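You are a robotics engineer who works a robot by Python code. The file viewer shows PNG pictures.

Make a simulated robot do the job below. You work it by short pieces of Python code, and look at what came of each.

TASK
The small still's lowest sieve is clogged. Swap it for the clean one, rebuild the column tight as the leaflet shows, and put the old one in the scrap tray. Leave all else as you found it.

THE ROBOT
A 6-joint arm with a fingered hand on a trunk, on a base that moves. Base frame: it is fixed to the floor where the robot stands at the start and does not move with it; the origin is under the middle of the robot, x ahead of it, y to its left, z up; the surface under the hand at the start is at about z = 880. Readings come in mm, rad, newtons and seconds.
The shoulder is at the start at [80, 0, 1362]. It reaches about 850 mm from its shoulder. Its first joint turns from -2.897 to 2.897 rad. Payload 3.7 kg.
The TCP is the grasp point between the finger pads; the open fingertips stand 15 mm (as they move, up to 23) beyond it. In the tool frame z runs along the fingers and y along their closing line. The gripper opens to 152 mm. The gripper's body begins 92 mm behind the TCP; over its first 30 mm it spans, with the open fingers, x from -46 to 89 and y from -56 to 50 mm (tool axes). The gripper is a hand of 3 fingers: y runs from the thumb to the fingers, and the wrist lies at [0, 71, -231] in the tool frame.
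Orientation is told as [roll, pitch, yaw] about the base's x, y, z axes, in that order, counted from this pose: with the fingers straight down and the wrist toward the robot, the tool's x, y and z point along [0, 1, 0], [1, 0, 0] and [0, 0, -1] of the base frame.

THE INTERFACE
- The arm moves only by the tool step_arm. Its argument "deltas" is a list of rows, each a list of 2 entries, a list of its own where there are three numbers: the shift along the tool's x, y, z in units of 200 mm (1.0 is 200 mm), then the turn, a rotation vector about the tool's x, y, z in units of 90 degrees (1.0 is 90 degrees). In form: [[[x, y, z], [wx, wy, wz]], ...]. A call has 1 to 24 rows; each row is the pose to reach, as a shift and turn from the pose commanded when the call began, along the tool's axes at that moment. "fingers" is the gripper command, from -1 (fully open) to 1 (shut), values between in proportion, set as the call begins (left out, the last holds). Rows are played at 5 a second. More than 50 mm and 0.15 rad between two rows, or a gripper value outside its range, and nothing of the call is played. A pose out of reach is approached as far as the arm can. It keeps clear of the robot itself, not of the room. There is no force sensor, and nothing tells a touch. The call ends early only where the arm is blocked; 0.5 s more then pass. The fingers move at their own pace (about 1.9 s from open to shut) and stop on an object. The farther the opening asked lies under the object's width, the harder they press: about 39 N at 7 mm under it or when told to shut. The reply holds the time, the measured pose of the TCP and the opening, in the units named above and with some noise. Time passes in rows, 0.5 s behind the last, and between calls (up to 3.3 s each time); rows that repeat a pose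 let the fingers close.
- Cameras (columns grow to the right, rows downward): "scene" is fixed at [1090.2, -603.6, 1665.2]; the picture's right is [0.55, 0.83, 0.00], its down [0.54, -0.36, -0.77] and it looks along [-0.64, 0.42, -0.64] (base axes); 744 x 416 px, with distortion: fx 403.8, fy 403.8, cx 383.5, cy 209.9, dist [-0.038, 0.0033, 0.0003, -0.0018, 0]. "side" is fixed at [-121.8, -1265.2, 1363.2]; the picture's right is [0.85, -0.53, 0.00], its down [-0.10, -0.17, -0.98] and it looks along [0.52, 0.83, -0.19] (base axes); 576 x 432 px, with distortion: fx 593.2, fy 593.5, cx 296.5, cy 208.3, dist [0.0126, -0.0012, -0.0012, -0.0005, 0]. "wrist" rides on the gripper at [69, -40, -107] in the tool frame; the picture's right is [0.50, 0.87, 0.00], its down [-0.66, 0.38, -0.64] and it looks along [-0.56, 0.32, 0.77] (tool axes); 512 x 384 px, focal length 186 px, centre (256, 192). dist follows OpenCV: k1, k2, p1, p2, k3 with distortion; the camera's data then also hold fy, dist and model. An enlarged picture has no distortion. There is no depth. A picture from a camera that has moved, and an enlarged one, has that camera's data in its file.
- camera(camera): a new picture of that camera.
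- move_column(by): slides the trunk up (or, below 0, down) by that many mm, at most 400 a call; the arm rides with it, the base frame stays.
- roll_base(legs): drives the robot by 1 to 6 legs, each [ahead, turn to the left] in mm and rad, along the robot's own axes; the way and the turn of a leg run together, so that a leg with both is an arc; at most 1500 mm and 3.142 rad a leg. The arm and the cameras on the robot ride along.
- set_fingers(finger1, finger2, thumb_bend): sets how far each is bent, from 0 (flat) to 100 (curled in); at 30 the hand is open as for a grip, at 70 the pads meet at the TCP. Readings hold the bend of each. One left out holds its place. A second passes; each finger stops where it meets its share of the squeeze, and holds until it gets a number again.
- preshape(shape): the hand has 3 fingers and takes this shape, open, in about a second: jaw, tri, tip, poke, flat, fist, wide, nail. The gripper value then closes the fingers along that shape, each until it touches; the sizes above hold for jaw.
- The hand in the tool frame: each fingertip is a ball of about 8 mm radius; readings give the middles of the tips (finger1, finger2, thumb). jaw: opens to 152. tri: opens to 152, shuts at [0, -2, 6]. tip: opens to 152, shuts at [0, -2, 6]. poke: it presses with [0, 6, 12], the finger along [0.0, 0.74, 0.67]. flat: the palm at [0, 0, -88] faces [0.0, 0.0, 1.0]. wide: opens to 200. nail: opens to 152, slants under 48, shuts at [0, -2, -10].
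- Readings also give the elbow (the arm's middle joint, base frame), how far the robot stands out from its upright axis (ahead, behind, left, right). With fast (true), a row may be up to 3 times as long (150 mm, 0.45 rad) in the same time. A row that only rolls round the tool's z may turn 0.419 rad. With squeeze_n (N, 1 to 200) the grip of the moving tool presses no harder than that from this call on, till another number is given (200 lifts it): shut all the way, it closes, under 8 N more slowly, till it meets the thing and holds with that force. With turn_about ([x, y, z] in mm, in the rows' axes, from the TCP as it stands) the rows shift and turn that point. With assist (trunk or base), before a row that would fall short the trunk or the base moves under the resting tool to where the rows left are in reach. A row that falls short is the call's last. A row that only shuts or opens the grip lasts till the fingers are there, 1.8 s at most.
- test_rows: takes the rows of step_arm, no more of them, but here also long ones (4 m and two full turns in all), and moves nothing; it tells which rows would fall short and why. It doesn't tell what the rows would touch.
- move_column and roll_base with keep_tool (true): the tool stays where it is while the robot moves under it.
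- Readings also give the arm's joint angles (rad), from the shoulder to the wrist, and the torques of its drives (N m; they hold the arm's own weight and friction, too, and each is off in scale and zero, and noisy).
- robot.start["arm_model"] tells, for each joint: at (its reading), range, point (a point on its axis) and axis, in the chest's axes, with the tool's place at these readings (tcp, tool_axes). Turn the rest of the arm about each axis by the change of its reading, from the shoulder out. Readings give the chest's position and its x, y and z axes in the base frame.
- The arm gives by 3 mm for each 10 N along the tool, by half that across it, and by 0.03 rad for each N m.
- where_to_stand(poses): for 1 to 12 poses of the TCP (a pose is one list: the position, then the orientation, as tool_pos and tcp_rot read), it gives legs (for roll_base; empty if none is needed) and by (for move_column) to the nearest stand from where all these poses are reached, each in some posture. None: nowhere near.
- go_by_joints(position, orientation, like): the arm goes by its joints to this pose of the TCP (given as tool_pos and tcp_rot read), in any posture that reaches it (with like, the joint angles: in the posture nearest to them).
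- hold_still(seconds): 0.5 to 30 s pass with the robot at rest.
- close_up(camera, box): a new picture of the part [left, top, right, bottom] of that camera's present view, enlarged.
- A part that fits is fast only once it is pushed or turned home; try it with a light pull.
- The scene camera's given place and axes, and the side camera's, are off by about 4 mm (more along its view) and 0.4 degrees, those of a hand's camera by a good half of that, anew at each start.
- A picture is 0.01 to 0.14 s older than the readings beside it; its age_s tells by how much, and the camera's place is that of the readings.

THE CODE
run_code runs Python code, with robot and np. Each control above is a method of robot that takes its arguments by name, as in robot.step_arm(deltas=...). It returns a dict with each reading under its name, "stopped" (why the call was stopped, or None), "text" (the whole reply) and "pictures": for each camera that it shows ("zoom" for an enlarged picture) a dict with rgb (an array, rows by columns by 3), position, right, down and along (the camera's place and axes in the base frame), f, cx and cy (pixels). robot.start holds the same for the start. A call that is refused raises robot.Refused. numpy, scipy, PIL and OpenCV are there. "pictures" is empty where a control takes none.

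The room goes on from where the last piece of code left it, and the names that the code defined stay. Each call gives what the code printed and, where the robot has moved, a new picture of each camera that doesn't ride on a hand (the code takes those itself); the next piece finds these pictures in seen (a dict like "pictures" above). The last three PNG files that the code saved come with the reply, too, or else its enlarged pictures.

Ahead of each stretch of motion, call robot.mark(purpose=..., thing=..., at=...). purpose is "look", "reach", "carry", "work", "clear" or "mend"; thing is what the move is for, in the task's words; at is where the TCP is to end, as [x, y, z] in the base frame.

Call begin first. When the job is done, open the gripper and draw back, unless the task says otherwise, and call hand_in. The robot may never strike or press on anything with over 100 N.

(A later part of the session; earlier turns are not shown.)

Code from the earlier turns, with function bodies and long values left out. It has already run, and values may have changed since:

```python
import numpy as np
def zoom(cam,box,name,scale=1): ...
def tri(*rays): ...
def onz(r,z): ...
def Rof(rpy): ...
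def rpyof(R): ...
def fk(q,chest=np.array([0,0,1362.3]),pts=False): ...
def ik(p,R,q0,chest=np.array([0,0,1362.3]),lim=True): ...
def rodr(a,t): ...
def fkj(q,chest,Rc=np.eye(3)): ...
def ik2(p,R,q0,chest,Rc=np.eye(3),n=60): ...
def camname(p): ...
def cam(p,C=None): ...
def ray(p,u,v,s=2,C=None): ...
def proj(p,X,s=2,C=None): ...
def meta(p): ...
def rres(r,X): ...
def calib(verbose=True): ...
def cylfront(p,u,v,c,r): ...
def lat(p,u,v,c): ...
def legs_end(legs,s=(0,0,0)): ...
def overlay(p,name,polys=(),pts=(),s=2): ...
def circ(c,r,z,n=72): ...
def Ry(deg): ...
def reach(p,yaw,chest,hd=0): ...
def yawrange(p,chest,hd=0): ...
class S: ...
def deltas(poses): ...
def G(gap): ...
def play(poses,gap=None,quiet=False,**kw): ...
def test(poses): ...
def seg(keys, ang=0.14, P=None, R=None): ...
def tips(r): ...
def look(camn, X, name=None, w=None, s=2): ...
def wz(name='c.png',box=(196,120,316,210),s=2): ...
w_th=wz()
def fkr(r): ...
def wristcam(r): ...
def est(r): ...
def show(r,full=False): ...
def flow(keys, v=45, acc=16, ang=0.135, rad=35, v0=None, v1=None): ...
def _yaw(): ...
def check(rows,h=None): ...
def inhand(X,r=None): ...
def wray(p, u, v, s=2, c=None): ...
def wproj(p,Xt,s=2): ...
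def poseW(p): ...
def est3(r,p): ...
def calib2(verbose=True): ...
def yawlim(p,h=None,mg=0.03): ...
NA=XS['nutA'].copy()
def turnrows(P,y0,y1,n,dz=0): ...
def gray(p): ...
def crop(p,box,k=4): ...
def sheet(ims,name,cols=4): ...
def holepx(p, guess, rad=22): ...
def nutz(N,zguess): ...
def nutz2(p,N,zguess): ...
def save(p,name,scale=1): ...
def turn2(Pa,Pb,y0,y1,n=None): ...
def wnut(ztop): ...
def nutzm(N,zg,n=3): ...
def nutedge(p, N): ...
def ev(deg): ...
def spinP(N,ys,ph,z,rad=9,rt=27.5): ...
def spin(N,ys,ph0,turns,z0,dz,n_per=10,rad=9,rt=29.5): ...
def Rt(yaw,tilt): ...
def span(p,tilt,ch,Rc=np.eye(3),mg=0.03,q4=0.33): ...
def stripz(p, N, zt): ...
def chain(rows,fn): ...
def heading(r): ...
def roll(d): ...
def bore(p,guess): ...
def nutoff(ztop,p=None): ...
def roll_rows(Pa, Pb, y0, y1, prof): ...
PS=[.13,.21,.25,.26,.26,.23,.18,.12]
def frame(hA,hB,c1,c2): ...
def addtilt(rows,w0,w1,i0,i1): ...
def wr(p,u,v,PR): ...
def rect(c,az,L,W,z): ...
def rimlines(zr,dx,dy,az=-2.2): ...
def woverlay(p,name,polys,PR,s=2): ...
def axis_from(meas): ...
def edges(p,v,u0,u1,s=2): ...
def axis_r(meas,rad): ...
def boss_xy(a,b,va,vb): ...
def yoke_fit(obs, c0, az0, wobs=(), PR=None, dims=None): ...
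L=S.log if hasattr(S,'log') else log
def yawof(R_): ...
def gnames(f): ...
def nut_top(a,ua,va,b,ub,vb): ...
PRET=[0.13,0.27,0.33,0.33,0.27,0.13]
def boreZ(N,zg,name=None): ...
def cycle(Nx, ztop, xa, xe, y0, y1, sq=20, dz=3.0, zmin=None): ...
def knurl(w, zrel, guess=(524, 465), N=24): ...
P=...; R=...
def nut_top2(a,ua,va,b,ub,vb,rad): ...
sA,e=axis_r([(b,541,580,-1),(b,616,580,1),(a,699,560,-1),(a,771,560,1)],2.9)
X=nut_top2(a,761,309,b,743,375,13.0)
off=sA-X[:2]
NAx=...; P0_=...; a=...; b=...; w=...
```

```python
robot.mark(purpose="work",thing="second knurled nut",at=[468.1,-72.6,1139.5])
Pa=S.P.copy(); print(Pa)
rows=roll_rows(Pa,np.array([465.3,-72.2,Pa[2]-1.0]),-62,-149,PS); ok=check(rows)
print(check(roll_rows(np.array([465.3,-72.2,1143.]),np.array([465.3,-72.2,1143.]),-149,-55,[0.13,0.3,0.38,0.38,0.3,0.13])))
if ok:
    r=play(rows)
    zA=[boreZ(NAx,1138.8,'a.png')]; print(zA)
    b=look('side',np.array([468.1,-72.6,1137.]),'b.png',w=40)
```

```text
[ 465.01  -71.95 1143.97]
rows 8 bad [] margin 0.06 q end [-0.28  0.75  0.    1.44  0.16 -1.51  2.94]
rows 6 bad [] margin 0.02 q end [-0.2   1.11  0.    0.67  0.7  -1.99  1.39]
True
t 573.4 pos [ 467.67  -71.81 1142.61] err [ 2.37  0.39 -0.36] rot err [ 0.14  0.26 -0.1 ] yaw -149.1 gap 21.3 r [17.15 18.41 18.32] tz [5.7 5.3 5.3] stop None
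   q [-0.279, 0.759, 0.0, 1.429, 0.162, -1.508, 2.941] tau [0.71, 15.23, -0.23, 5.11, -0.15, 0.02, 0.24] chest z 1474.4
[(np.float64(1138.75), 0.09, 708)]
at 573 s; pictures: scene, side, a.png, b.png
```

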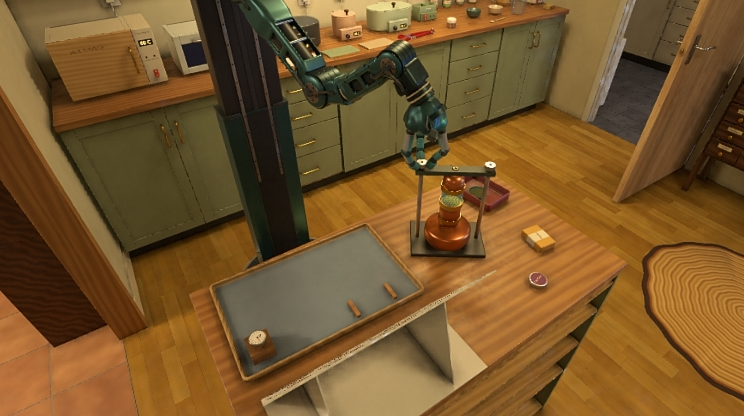

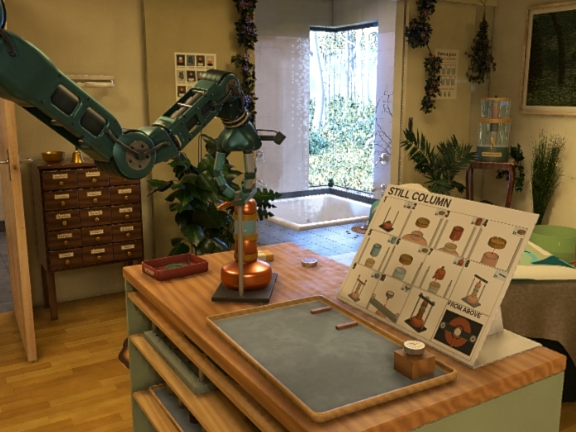

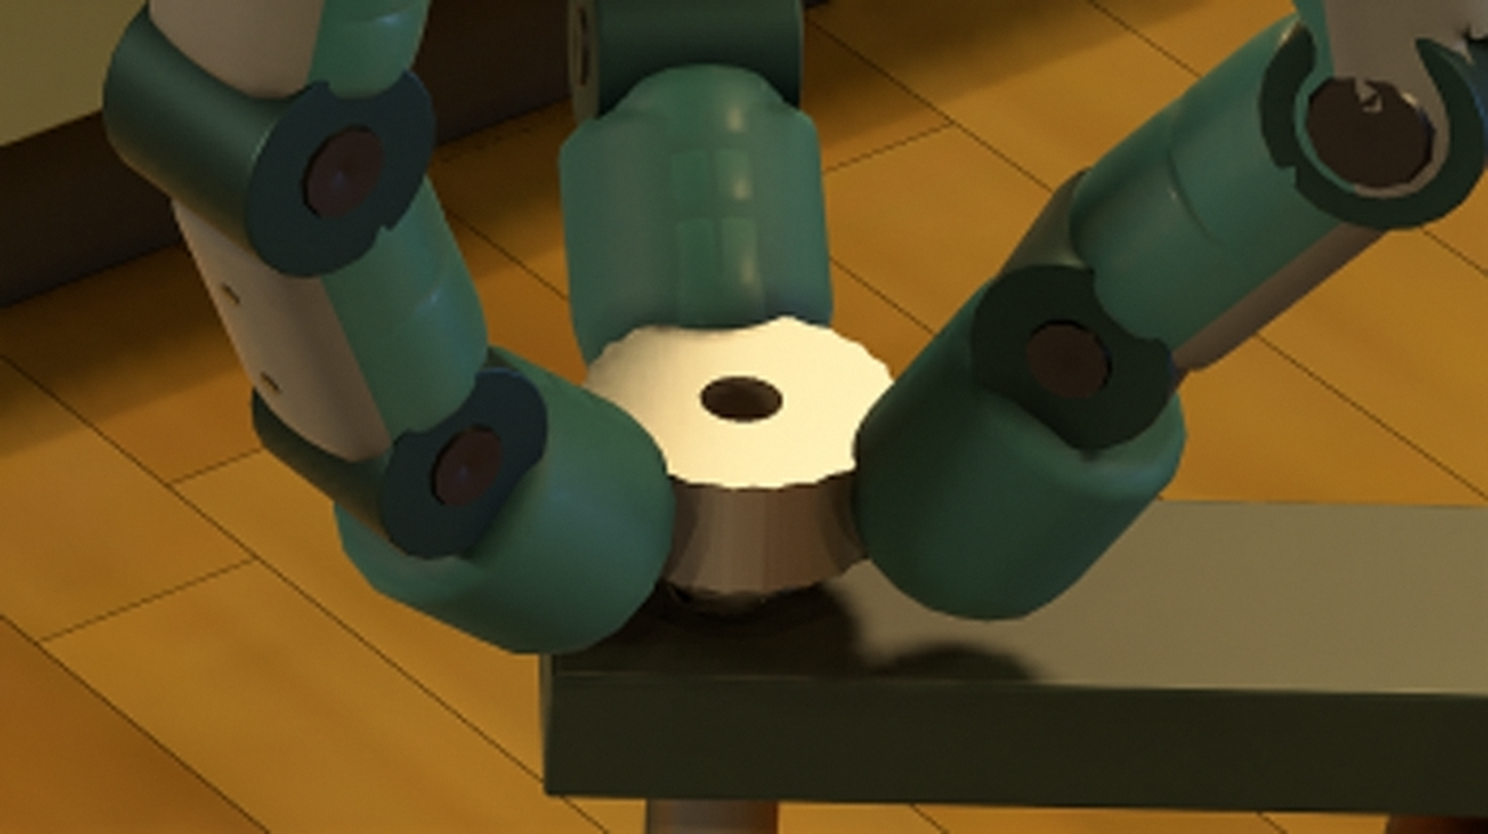

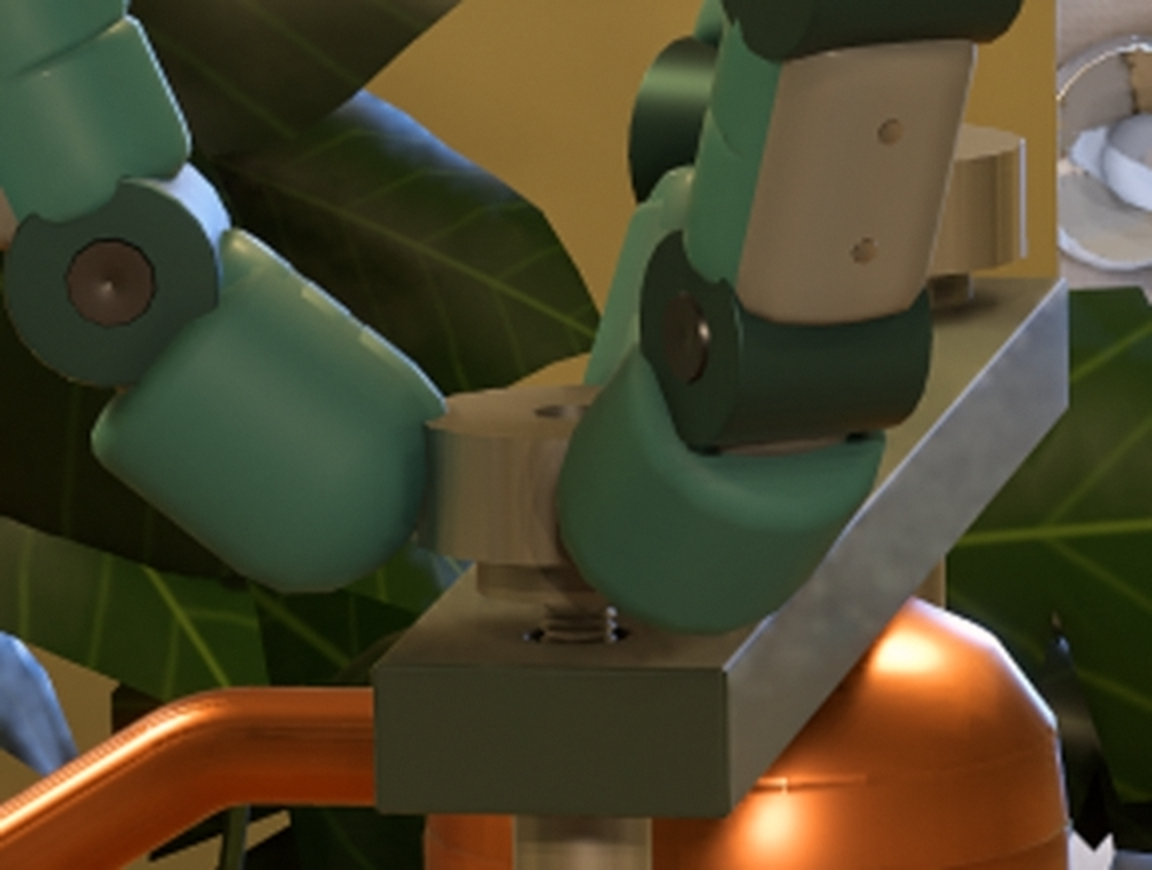

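```python
zt=zA[-1][0]
xa=np.array([465.6,-72.2])
for i in range(7):
    r,z,off=cycle(NAx,zt,xa,[465.6,-72.4],-56,-149,dz=5.6,zmin=1141.0)
    if r['stopped'] or z is None: break
    zA.append(z); dzz=zt-z[0]; zt=z[0]
    xa=xa+np.clip(0.4*off,-0.5,0.5)
    if dzz<0.16 or zt<1135.3: break
print(xa)
b=look('side',np.array([468.1,-72.6,1137.]),'b.png',w=40)
```

```text
Traceback (most recent call last):
  File "code149", line 4, in <module>
    r,z,off=cycle(NAx,zt,xa,[465.6,-72.4],-56,-149,dz=5.6,zmin=1141.0)
            ~~~~~^^^^^^^^^^^^^^^^^^^^^^^^^^^^^^^^^^^^^^^^^^^^^^^^^^^^^
  File "code132", line 11, in cycle
    print('t %.1f'%r2['t'],'open z %.1f'%Pact[2],'off',np.round(off,1),'| end',r2['tool_pos'],'yaw %.1f'%np.degrees(r2['tcp_rot'][2]),'gap',r2['finger_gap'],'tau',r2['joint torques'][1],r2['joint torques'][-1],'nut',z,r2['stopped'])
                                                       ~~~~~~~~^^^^^^^
TypeError: unsupported operand type(s) for *: 'NoneType' and 'float'
at 579 s; pictures: scene, side, 810_zoom.png, 812_zoom.png
```

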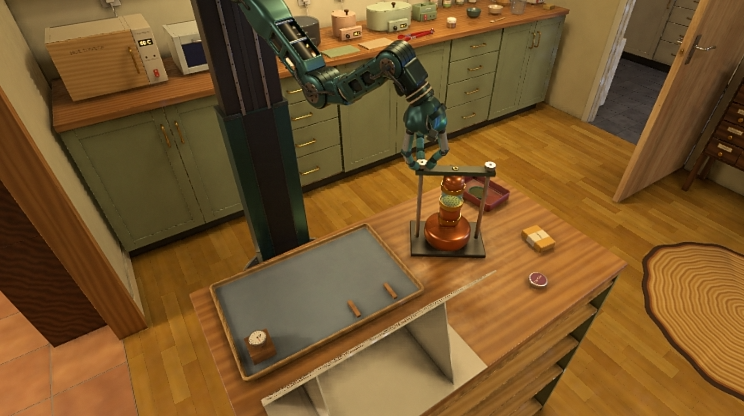

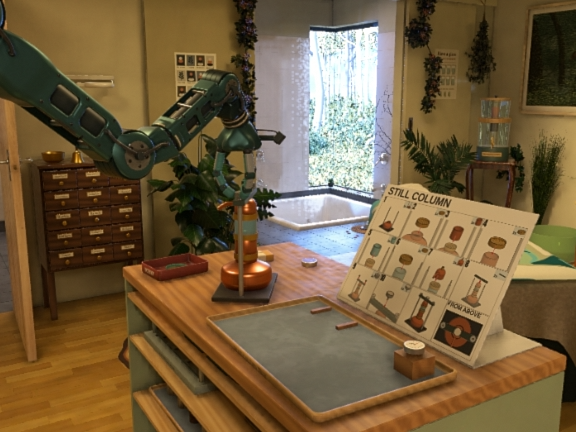

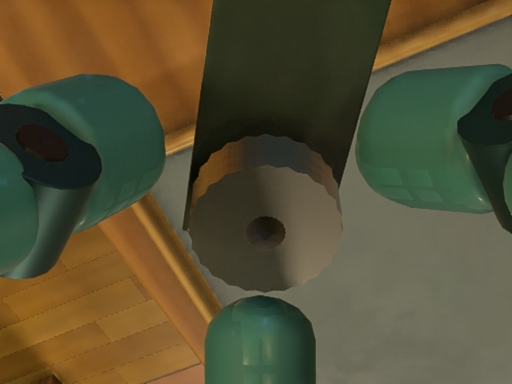

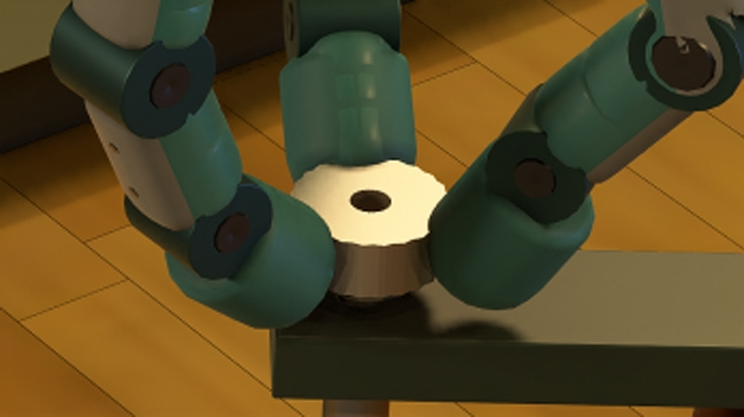

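```python
def cycle(Nx,ztop,xa,xe,y0,y1,sq=20,dz=3.0,zmin=None):
    za=ztop+dz
    if zmin is not None: za=max(za,zmin)
    r1=play([(S.P,S.R)]+roll_rows(S.P,np.r_[xa,za],y1,y0,PRET),gap=37,quiet=True)
    if r1['stopped']: return r1,None,None
    Pact=np.array(r1['tool_pos']); off=np.array([467.9,-71.9])-Pact[:2]
    r2=play([(S.P,S.R)]+roll_rows(S.P,np.r_[xe,za-0.5],y0,y1,PS),gap=0,quiet=True,squeeze_n=sq)
    z=boreZ(Nx,ztop-0.25)
    print('t %.1f'%r2['t'],'open',Pact,'| end',r2['tool_pos'],'yaw %.1f'%np.degrees(r2['tcp_rot'][2]),'gap',r2['finger_gap'],'tau',r2['joint torques'][1],r2['joint torques'][-1],'nut',z,r2['stopped'])
    return r2,z,off
z=boreZ(NAx,1138.5); print(z, L[-2][2]['tool_pos']); zA.append(z); zt=z[0]
xa=np.array([466.0,-72.4])
for i in range(8):
    r,z,off=cycle(NAx,zt,xa,[465.6,-72.4],-56,-149,dz=5.6,zmin=1141.0)
    if r['stopped'] or z is None: break
    zA.append(z); dzz=zt-z[0]; zt=z[0]
    xa=xa+np.clip(0.3*off,-0.4,0.4)
    if dzz<0.16 or zt<1135.3: break
print(xa)
b=look('side',np.array([468.1,-72.6,1137.]),'b.png',w=40)
```

```text
(np.float64(1138.49), 0.11, 711) [467.2, -71.3, 1143.3]
t 585.0 open [ 467.8  -73.5 1140.9] | end [468.8, -71.9, 1141.2] yaw -149.0 gap 21.3 tau 17.96 -0.08 nut (np.float64(1138.25), 0.08, 706) None
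t 590.7 open [ 468.6  -70.7 1142.5] | end [468.4, -72.3, 1142.1] yaw -149.1 gap 21.0 tau 18.78 0.08 nut (np.float64(1137.98), 0.09, 703) None
t 596.3 open [ 468.8  -72.1 1142.9] | end [467.9, -71.3, 1141.5] yaw -149.4 gap 20.0 tau 16.94 0.04 nut (np.float64(1137.72), 0.08, 704) None
t 602.1 open [ 468.2  -70.9 1142. ] | end [469.4, -74.0, 1140.3] yaw -149.1 gap 22.7 tau 17.84 0.27 nut (np.float64(1137.49), 0.08, 704) None
t 607.9 open [ 466.6  -73.2 1139.3] | end [467.1, -72.2, 1140.7] yaw -149.2 gap 22.6 tau 17.8 -0.09 nut (np.float64(1137.23), 0.09, 706) None
t 613.7 open [ 466.9  -72.7 1140.5] | end [469.2, -72.4, 1141.0] yaw -149.1 gap 19.5 tau 18.67 -0.19 nut (np.float64(1136.97), 0.09, 702) None
t 619.7 open [ 467.6  -72.1 1141.4] | end [468.8, -73.2, 1140.5] yaw -149.3 gap 22.1 tau 18.13 0.02 nut (np.float64(1136.76), 0.1, 705) None
t 625.5 open [ 467.8  -70.9 1142. ] | end [468.3, -72.2, 1140.0] yaw -149.0 gap 20.5 tau 17.3 0.07 nut (np.float64(1136.48), 0.1, 704) None
[466.27 -72.21]
at 625 s; pictures: scene, side, b.png
```

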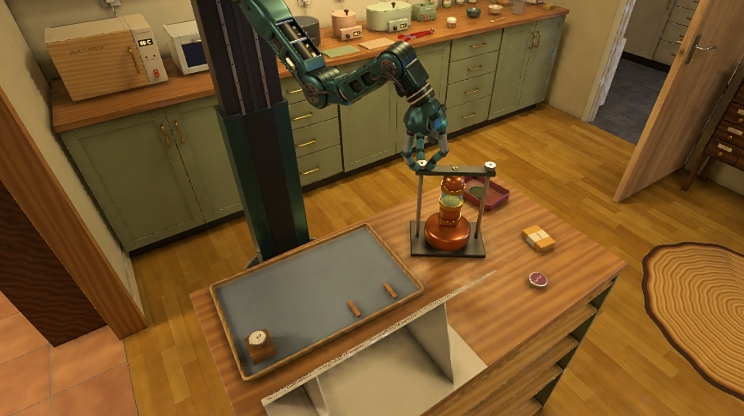

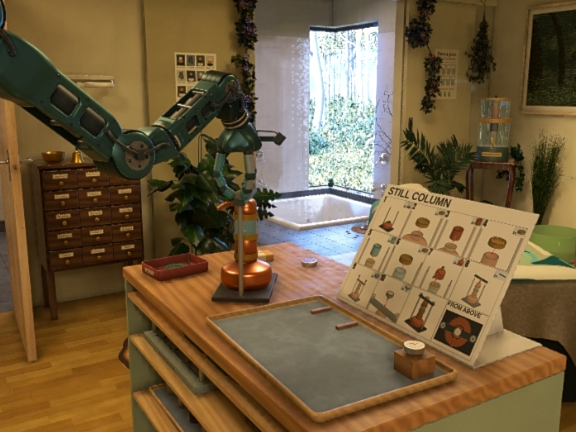

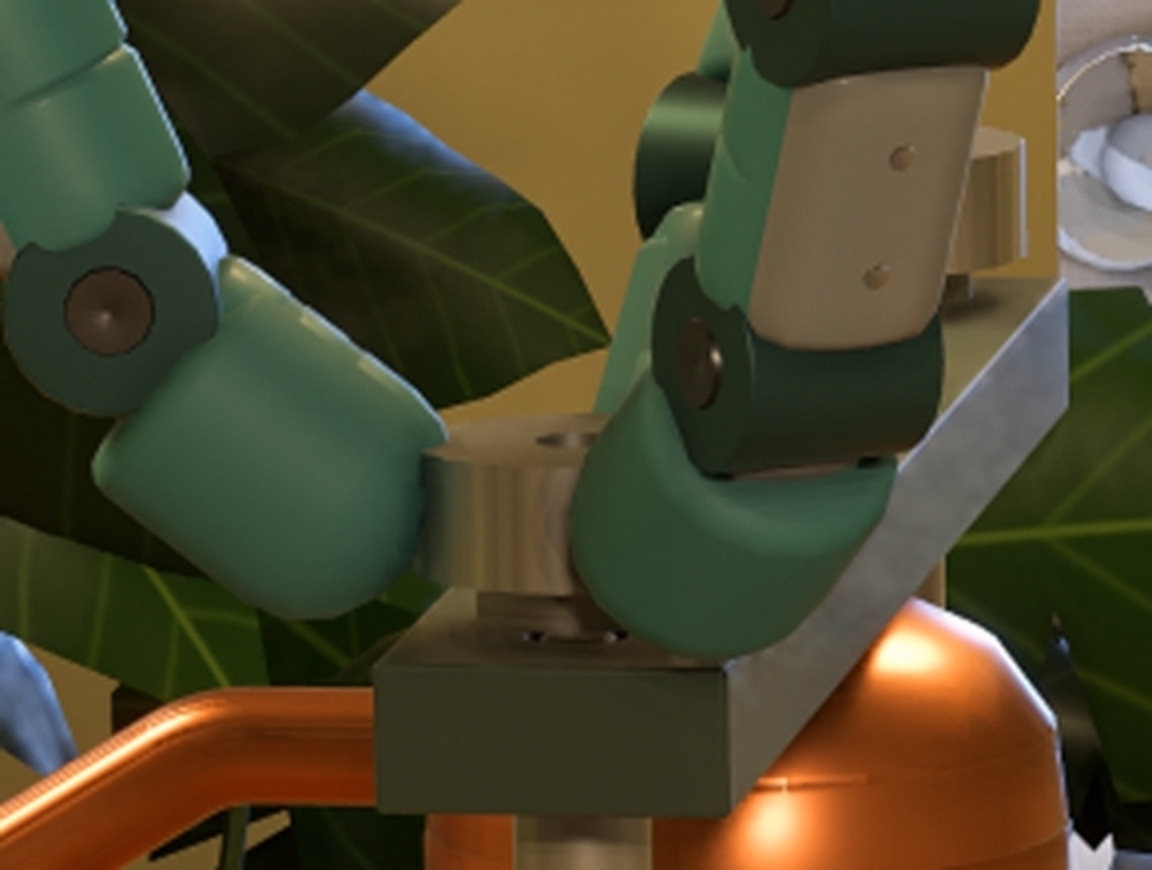

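```python
for i in range(6):
    r,z,off=cycle(NAx,zt,[466.3,-72.2],[465.6,-72.4],-56,-149,dz=5.8,zmin=1141.2,sq=20 if zt>1135.4 else 26)
    if r['stopped'] or z is None: break
    zA.append(z); dzz=zt-z[0]; zt=z[0]
    if dzz<0.16 or zt<1135.05: break
b=look('side',np.array([468.1,-72.6,1137.]),'b.png',w=40)
w=wz('c.png')
```

```text
t 631.2 open [ 469.7  -70.9 1141.2] | end [468.5, -73.8, 1139.6] yaw -149.0 gap 22.6 tau 17.71 0.18 nut (np.float64(1136.22), 0.08, 705) None
t 636.9 open [ 468.1  -72.3 1140.9] | end [468.7, -72.3, 1139.5] yaw -149.3 gap 20.6 tau 15.97 0.1 nut (np.float64(1135.99), 0.1, 702) None
t 642.7 open [ 470.1  -72.4 1140.8] | end [469.1, -72.7, 1139.0] yaw -149.0 gap 20.8 tau 19.02 0.06 nut (np.float64(1135.71), 0.1, 705) None
t 648.8 open [ 469.6  -73.1 1140.3] | end [469.0, -72.3, 1138.8] yaw -149.1 gap 21.4 tau 17.03 0.13 nut (np.float64(1135.47), 0.09, 709) None
t 654.5 open [ 469.4  -71.8 1139.2] | end [469.3, -71.9, 1138.4] yaw -149.0 gap 20.2 tau 17.78 0.09 nut (np.float64(1135.23), 0.11, 706) None
t 660.0 open [ 469.4  -72.4 1139.6] | end [467.3, -72.5, 1139.6] yaw -149.0 gap 23.2 tau 18.09 0.07 nut (np.float64(1134.99), 0.09, 707) None
at 660 s; pictures: scene, side, b.png, c.png
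```

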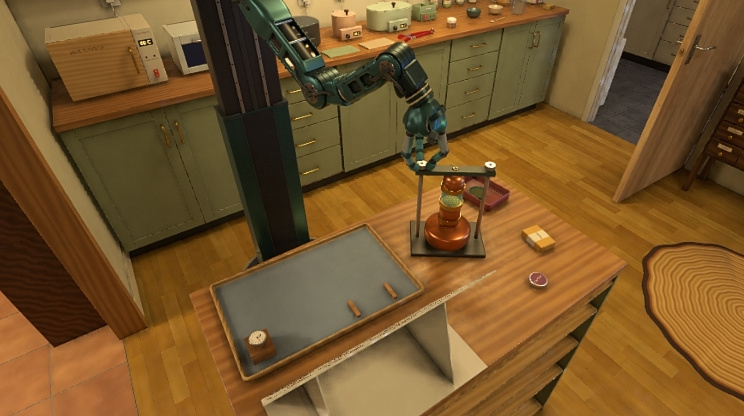

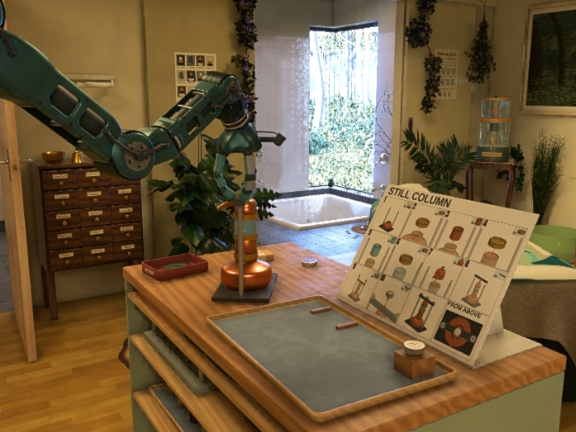

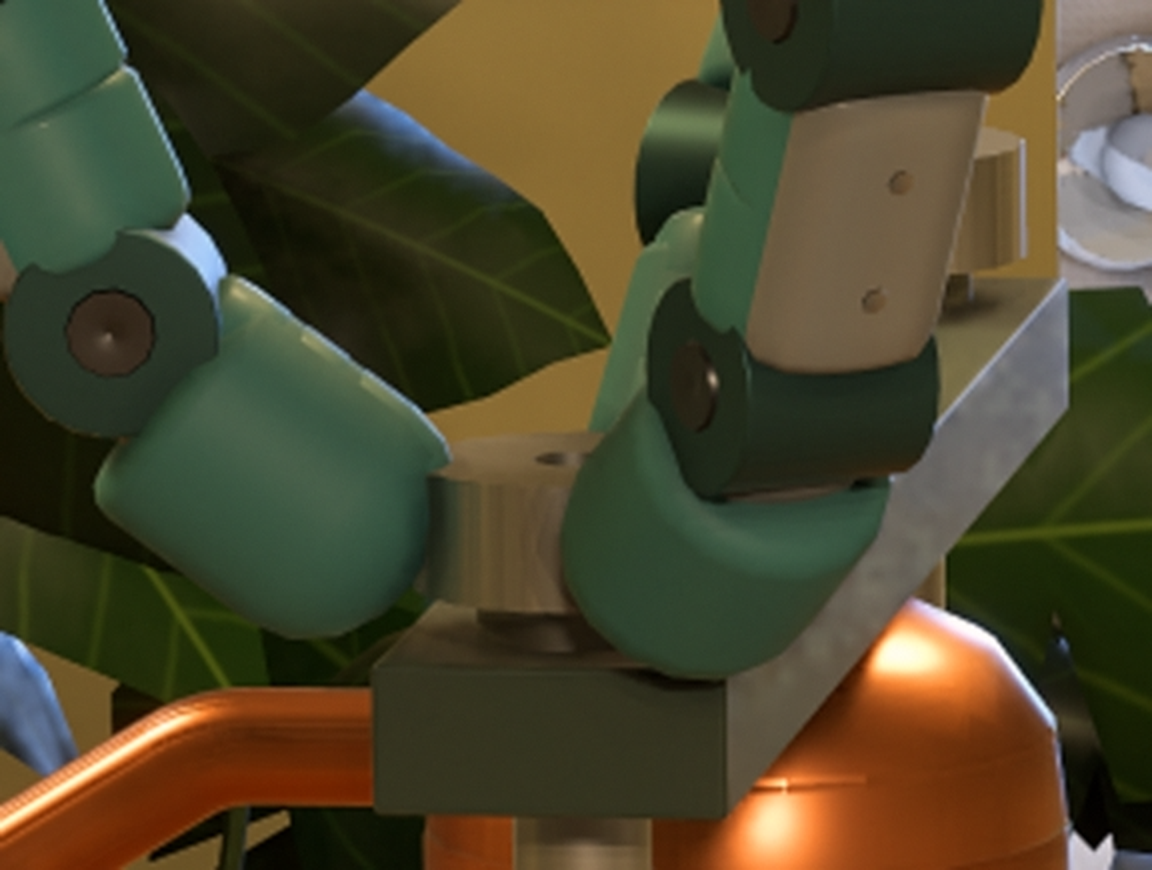

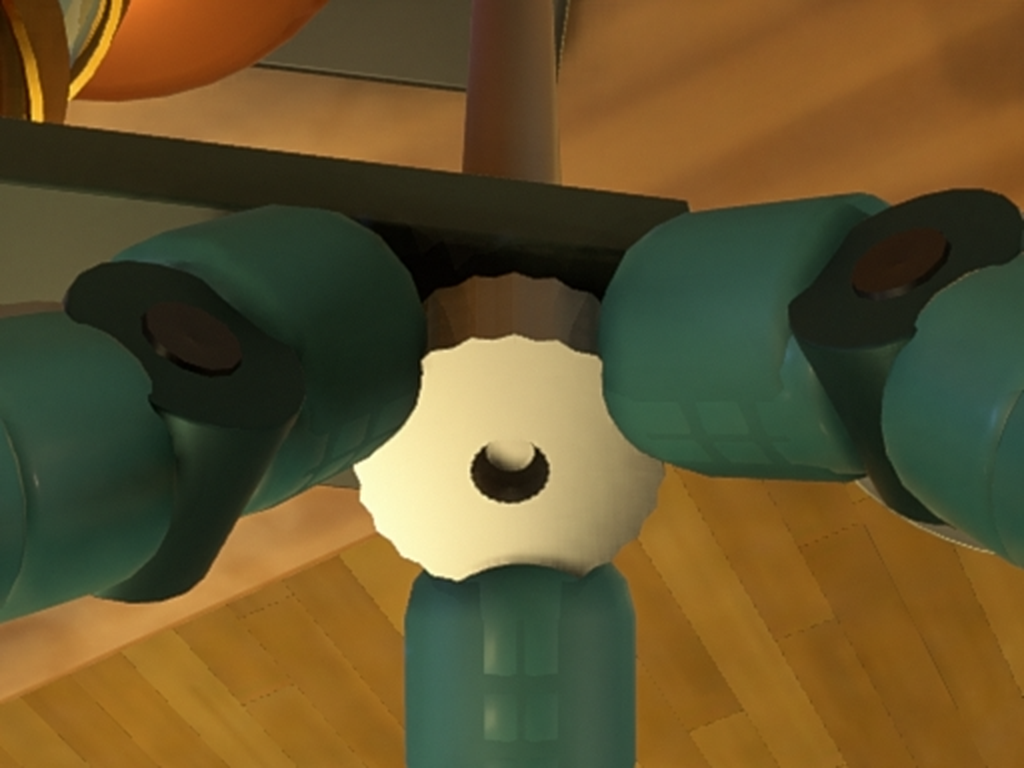

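```python
k0=knurl(w,4.0,(510,471)); print(k0)
r1=play([(S.P,S.R)]+roll_rows(S.P,np.array([465.6,-72.3,1141.2]),-149,-79,[0.12,0.22,0.27,0.27,0.22,0.12]),gap=37)
r=play([(S.P,S.R)]+roll_rows(S.P,np.array([465.6,-72.4,1140.9]),-79,-149,[0.12,0.18,0.2,0.2,0.18,0.15,0.11,0.08]),gap=0,squeeze_n=34)
print(r['fingertips'])
w=wz('c.png')
print(boreZ(NAx,1134.85,'a.png'))
b=look('side',np.array([468.1,-72.6,1137.]),'b.png',w=40)
```

```text
[(1.9, 0.19), (4.3, 0.2), (1.6, 0.18)]
t 662.7 pos [ 469.1   -73.35 1139.83] err [ 3.5  -1.05 -1.37] rot err [ 0.06 -0.09  0.01] yaw -79.0 gap 37.9 r [26.45 26.32 27.2 ] tz [6.2 5.9 6. ] stop None
   q [-0.183, 0.97, 0.0, 0.963, 0.731, -1.843, 1.812] tau [0.0, 18.36, -0.61, 4.67, 0.33, 0.16, 0.08] chest z 1474.5
t 665.6 pos [ 468.28  -72.76 1138.35] err [ 2.68 -0.36 -2.55] rot err [0.14 0.25 0.24] yaw -148.8 gap 23.6 r [16.31 17.08 17.32] tz [4.4 5.4 4.9] stop None
   q [-0.276, 0.756, 0.0, 1.417, 0.168, -1.496, 2.932] tau [0.01, 18.59, -0.92, 5.8, -0.18, 1.78, 0.23] chest z 1474.5
[[14.1, 8.2, 4.4], [-14.7, 8.7, 5.4], [-0.8, -17.3, 4.9]]
(np.float64(1134.9), 0.08, 704)
at 666 s; pictures: scene, side, c.png, a.png, b.png
```

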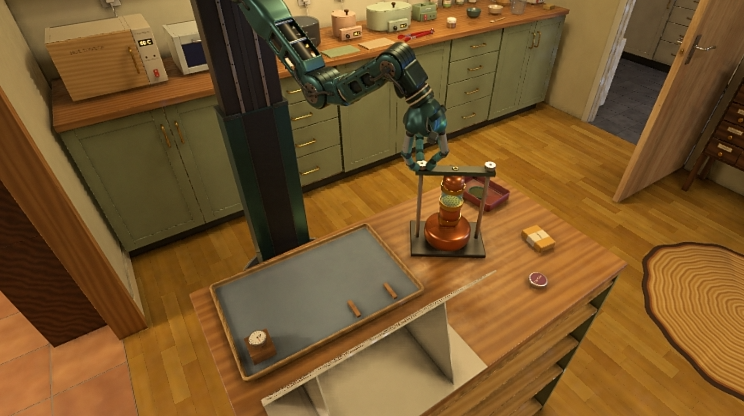

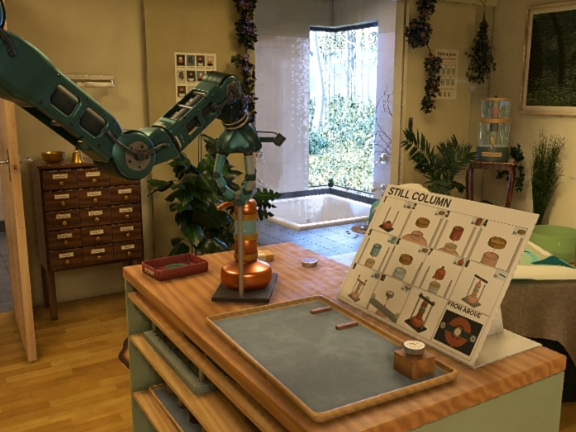

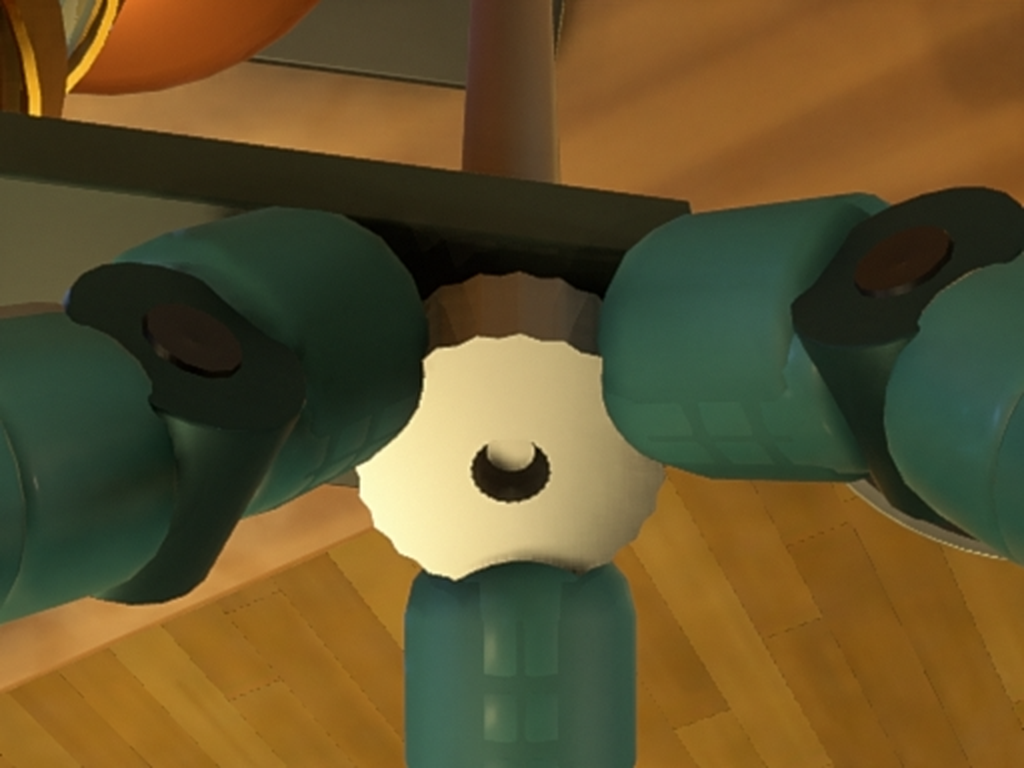

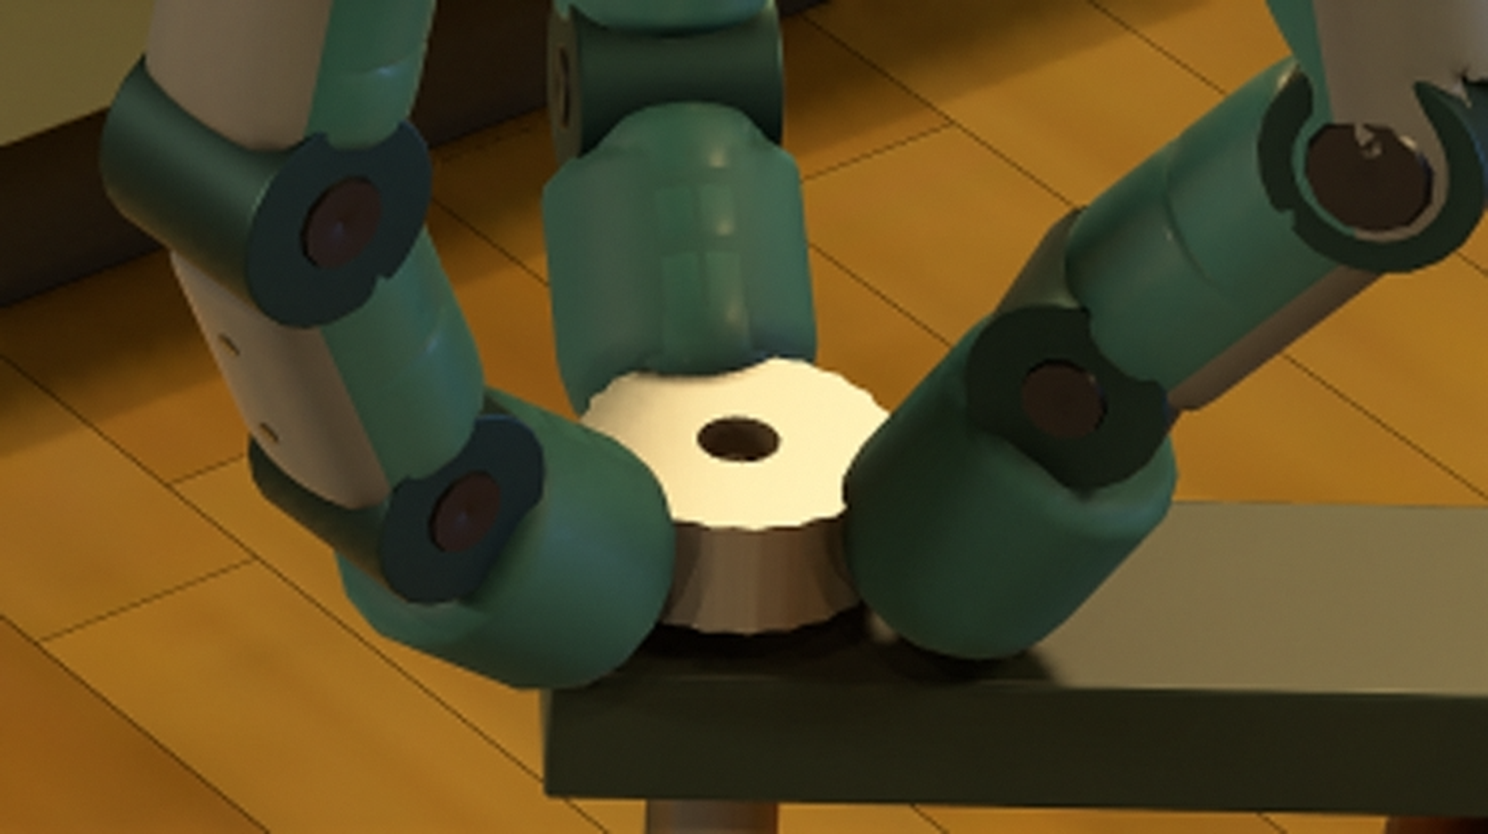

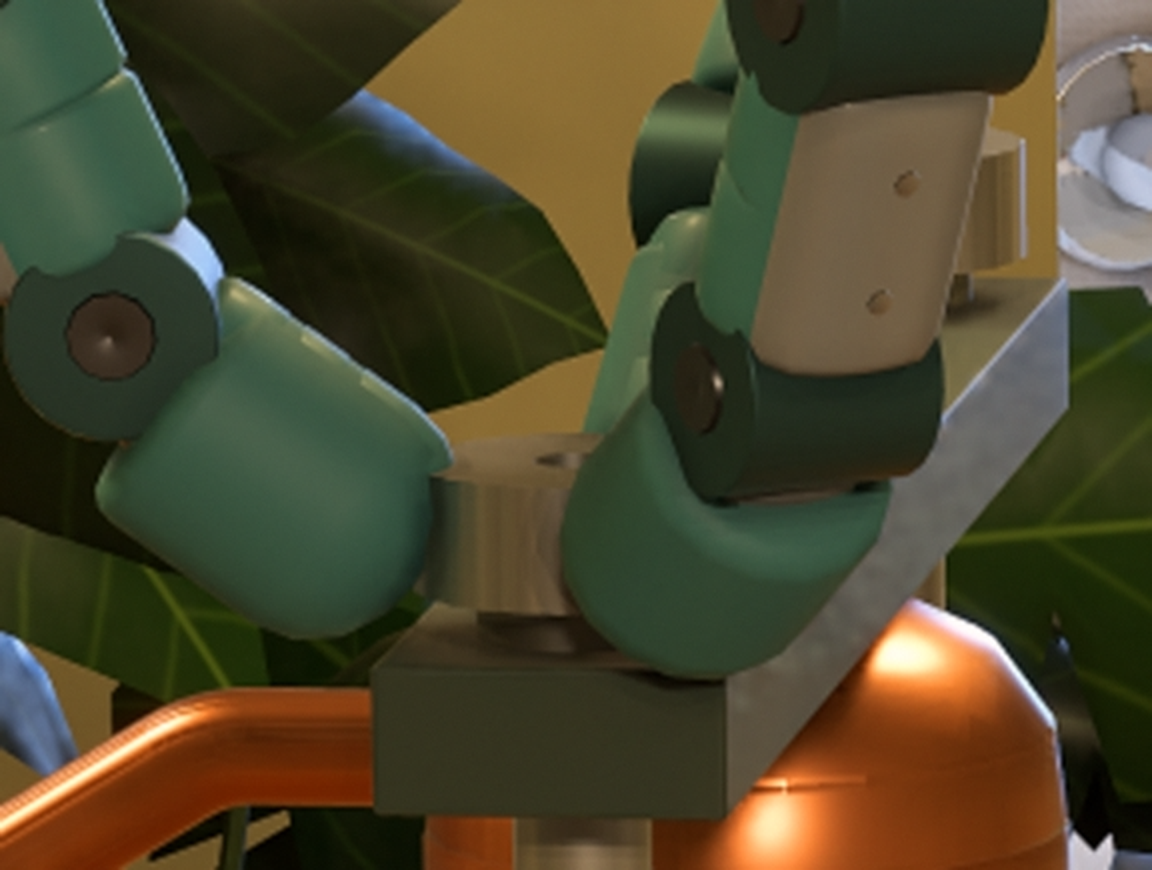

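```python
print(knurl(w,3.8,(511,471)))
robot.mark(purpose="clear",thing="second knurled nut",at=[468.,-72.5,1170.])
r=play([(S.P,S.R)],gap=50)
print('nutzm',nutzm(NA,1134.9), boreZ(NAx,1134.9))
Pa=S.P.copy()
r=play(flow([(np.array([Pa[0],Pa[1],1172.]),-146.)],v=25,acc=14))
robot.mark(purpose="reach",thing="thermometer",at=[559.1,-558.3,936.])
r=roll(135)
print(S.P,S.yaw())
a=look('scene',np.array([559.,-558.,925.]),'a.png',w=50)
b=look('side',np.array([559.,-558.,925.]),'b.png',w=45)
save(w_th,'c.png')
```

```text
[(3.6, 0.18), (4.7, 0.04), (3.6, 0.18)]
t 667.0 pos [ 469.7   -72.22 1139.35] err [ 4.1   0.18 -1.55] rot err [ 0.08 -0.01 -0.01] yaw -149.0 gap 50.2 r [32.66 33.97 33.2 ] tz [5.9 6.  6.7] stop None
   q [-0.278, 0.756, 0.0, 1.421, 0.162, -1.494, 2.936] tau [0.68, 15.65, -0.27, 4.51, -0.07, 0.52, 0.1] chest z 1474.5
nutzm 1134.7888695590693 (np.float64(1134.92), 0.08, 704)
t 668.0 pos [ 468.76  -72.22 1169.19] err [ 3.16  0.18 -2.81] rot err [ 0.01 -0.01  0.02] yaw -146.0 gap 49.2 r [32.66 33.62 33.2 ] tz [5.9 6.8 6.7] stop None
   q [-0.272, 0.805, 0.0, 1.449, 0.197, -1.578, 2.902] tau [1.01, 16.12, -0.4, 4.93, -0.01, 0.52, 0.08] chest z 1474.4
t 669.8 pos [ 603.45  -71.07 1168.59] err [ 0.04 -0.05  0.08] rot err [-0.03  0.38  0.11] yaw -145.9 gap 49.2 r [32.66 33.62 33.2 ] tz [5.9 6.8 6.7] stop None
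   q [-0.272, 0.806, 0.0, 1.443, 0.199, -1.58, 2.902] tau [-0.04, 16.82, -0.39, 4.96, -0.04, 0.56, 0.19] chest z 1473.9
[-11.4, -253.1, 0.014] [-9.8, -250.5, 1473.9] 0.7105022984324679
[ 603.41  -71.02 1168.51] -146.0
at 670 s; pictures: scene, side, a.png, b.png, c.png
```

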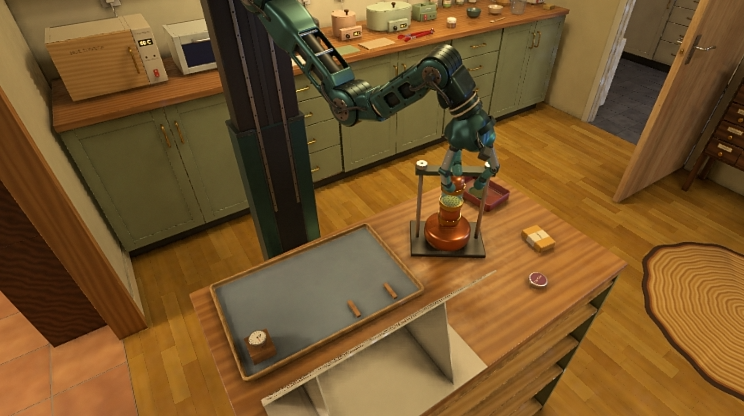

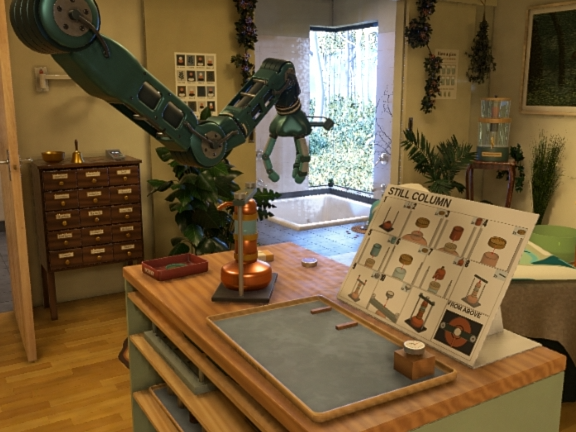

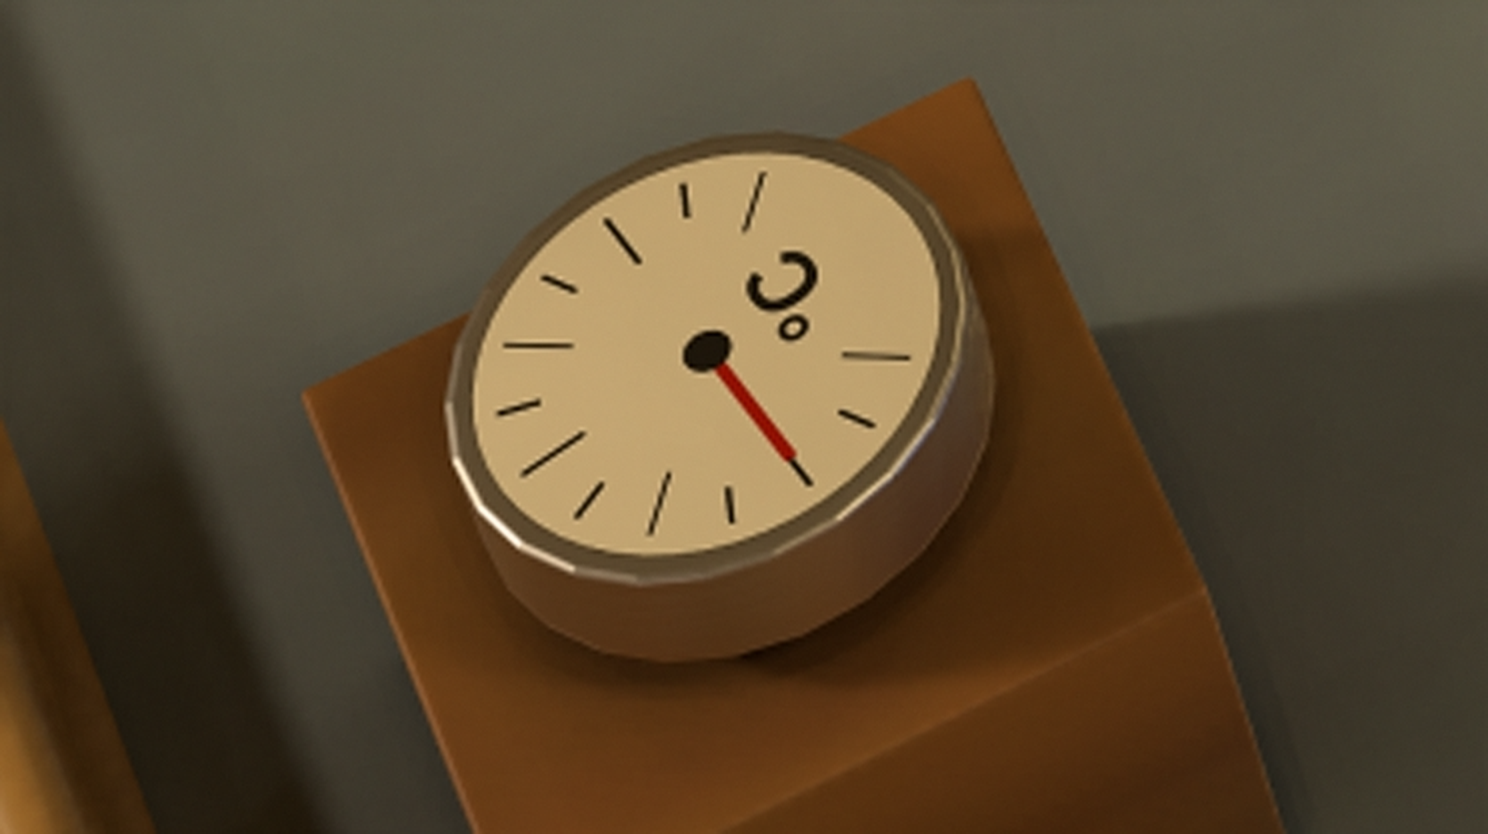

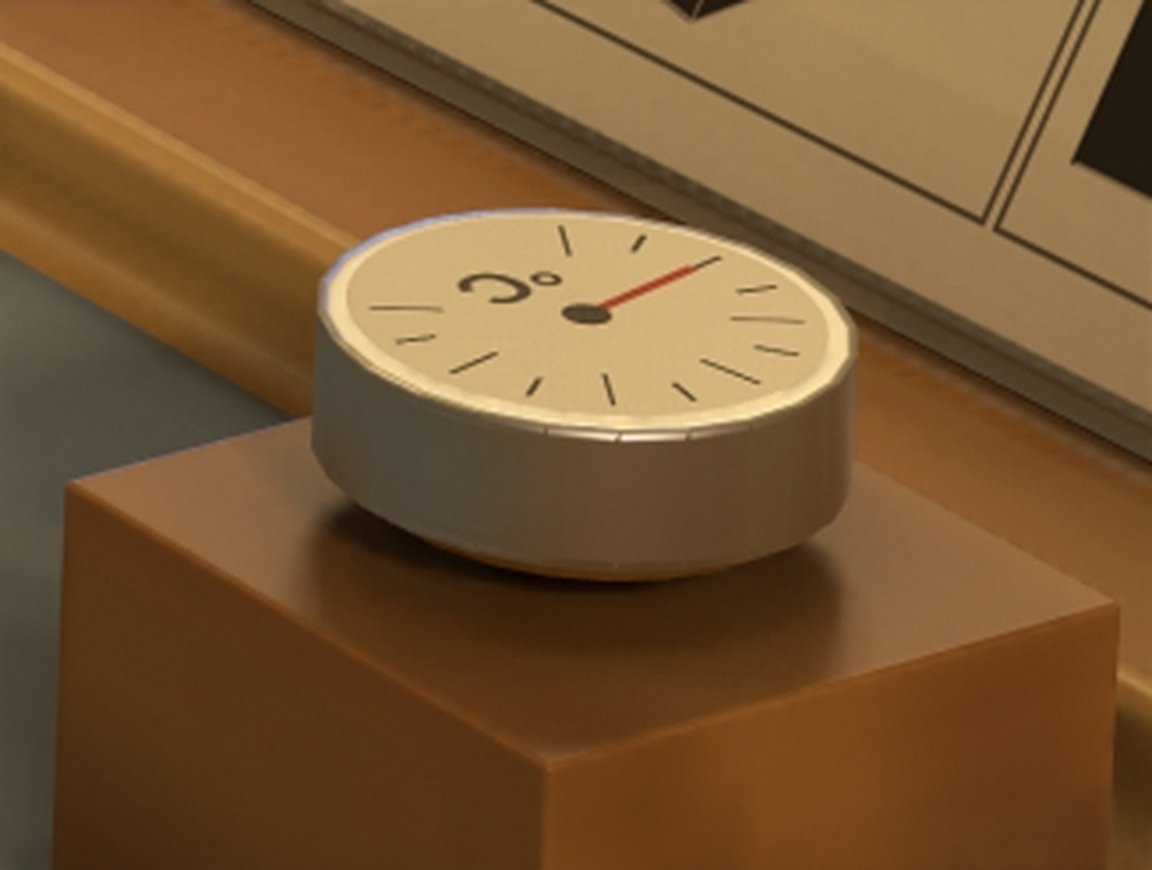

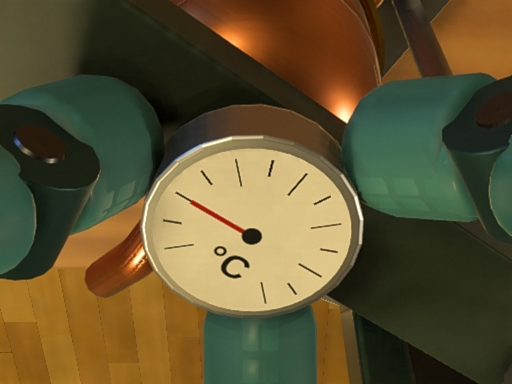

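```python
tk=[((910,358),(561,226)),((874,426),(644,236)),((811,485),(720,258)),((732,523),(777,287)),((651,534),(805,322)),((576,518),(799,354)),((522,475),(760,383)),((497,413),(695,402)),((504,345),(613,405)),((543,277),(529,395)),((606,219),(450,373)),((684,184),(397,342)),((763,173),(371,307))]
T3=np.array([tri(ray(a,*p),ray(b,*q))[0] for p,q in tk])
Dc=tri(ray(a,707,351),ray(b,587,314)); print(Dc)
U_,S_,V_=np.linalg.svd(T3-T3.mean(0)); nn=V_[2]*np.sign(V_[2][2]); print(nn,S_,'tilt',np.degrees(np.arccos(nn[2])),'toward az',np.degrees(np.arctan2(nn[1],nn[0])))
print('needle az',np.degrees(np.arctan2(*(T3[2]-Dc[0])[[1,0]])), 'tick r',np.linalg.norm(T3-Dc[0],axis=1).mean())
print('block corners',tri(ray(a,972,79),ray(b,68,483)),tri(ray(a,303,394),ray(b,550,767)))
# needle direction in the original seated picture (tool frame)
n0=onz(wray(w_th,2*177,2*192),-0.3)-onz(wray(w_th,2*251.5,2*236),-0.3); print(n0, np.degrees(np.arctan2(*(Ry(-120)@n0)[[1,0]])))
for h in (1474,1440,1420,1397): print(h,[(z,yawlim(np.array([559.1,-558.3,z]),h=h)) for z in (936,960,990,1030,1050)])
```

```text
(array([ 558.99, -558.35,  934.03]), [0.03, 0.03])
[0. 0. 1.] [40.02 31.18  0.11] tilt 0.11255097608830976 toward az 16.888817311911733
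needle az 9.085119111239582 tick r 14.417969950609459
block corners (array([ 535.88, -533.13,  917.5 ]), [0.02, 0.02]) (array([ 534.1 , -582.72,  917.5 ]), [0.0, 0.0])
[  1.5  -14.09   0.  ] 53.92452915341849
1474 [(936, (-205, -183)), (960, (-205, -167)), (990, (-205, -153)), (1030, (-203, -139)), (1050, (-203, -133))]
1440 [(936, (-205, -161)), (960, (-205, -151)), (990, (-203, -141)), (1030, (-203, -129)), (1050, (-203, -125))]
1420 [(936, (-205, -153)), (960, (-203, -143)), (990, (-203, -135)), (1030, (-203, -125)), (1050, (-201, -121))]
1397 [(936, (-203, -145)), (960, (-203, -137)), (990, (-203, -129)), (1030, (-201, -119)), (1050, (-201, -115))]
at 670 s; pictures: none, as the robot has not moved
```

```python
Pd=np.array([559.0,-558.35,936.0])
for y in (-184,-188,-192,-196):
    print(y,check([(Pd+[0,0,30],Ry(y)),(Pd,Ry(y))]))
for p in [(590,-200,1160),(575,-350,1100),(562,-500,1040),(559,-558,1000)]: print(p,yawlim(np.array(p,float)))
for p in [(516,-6,1140),(516,-6,1160),(516,-6,1175),(530,-130,1175),(545,-300,1120)]: print(p,yawlim(np.array(p,float)))
```

```text
rows 2 bad [] margin 0.216 q end [ 0.64  0.81  0.    0.52  0.51 -0.77  2.32]
-184 True
rows 2 bad [] margin 0.262 q end [ 0.63  0.79  0.    0.56  0.45 -0.76  2.43]
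-188 True
rows 2 bad [] margin 0.298 q end [ 0.62  0.77  0.    0.6   0.38 -0.75  2.54]
-192 True
rows 2 bad [] margin 0.28 q end [ 0.61  0.76  0.    0.62  0.31 -0.73  2.66]
-196 True
(590, -200, 1160) (-161, -97)
(575, -350, 1100) (-179, -101)
(562, -500, 1040) (-197, -109)
(559, -558, 1000) (-203, -149)
(516, -6, 1140) (-139, -75)
(516, -6, 1160) (-139, -79)
(516, -6, 1175) (-137, -83)
(530, -130, 1175) (-151, -109)
(545, -300, 1120) (-173, -113)
at 670 s; pictures: none, as the robot has not moved
```

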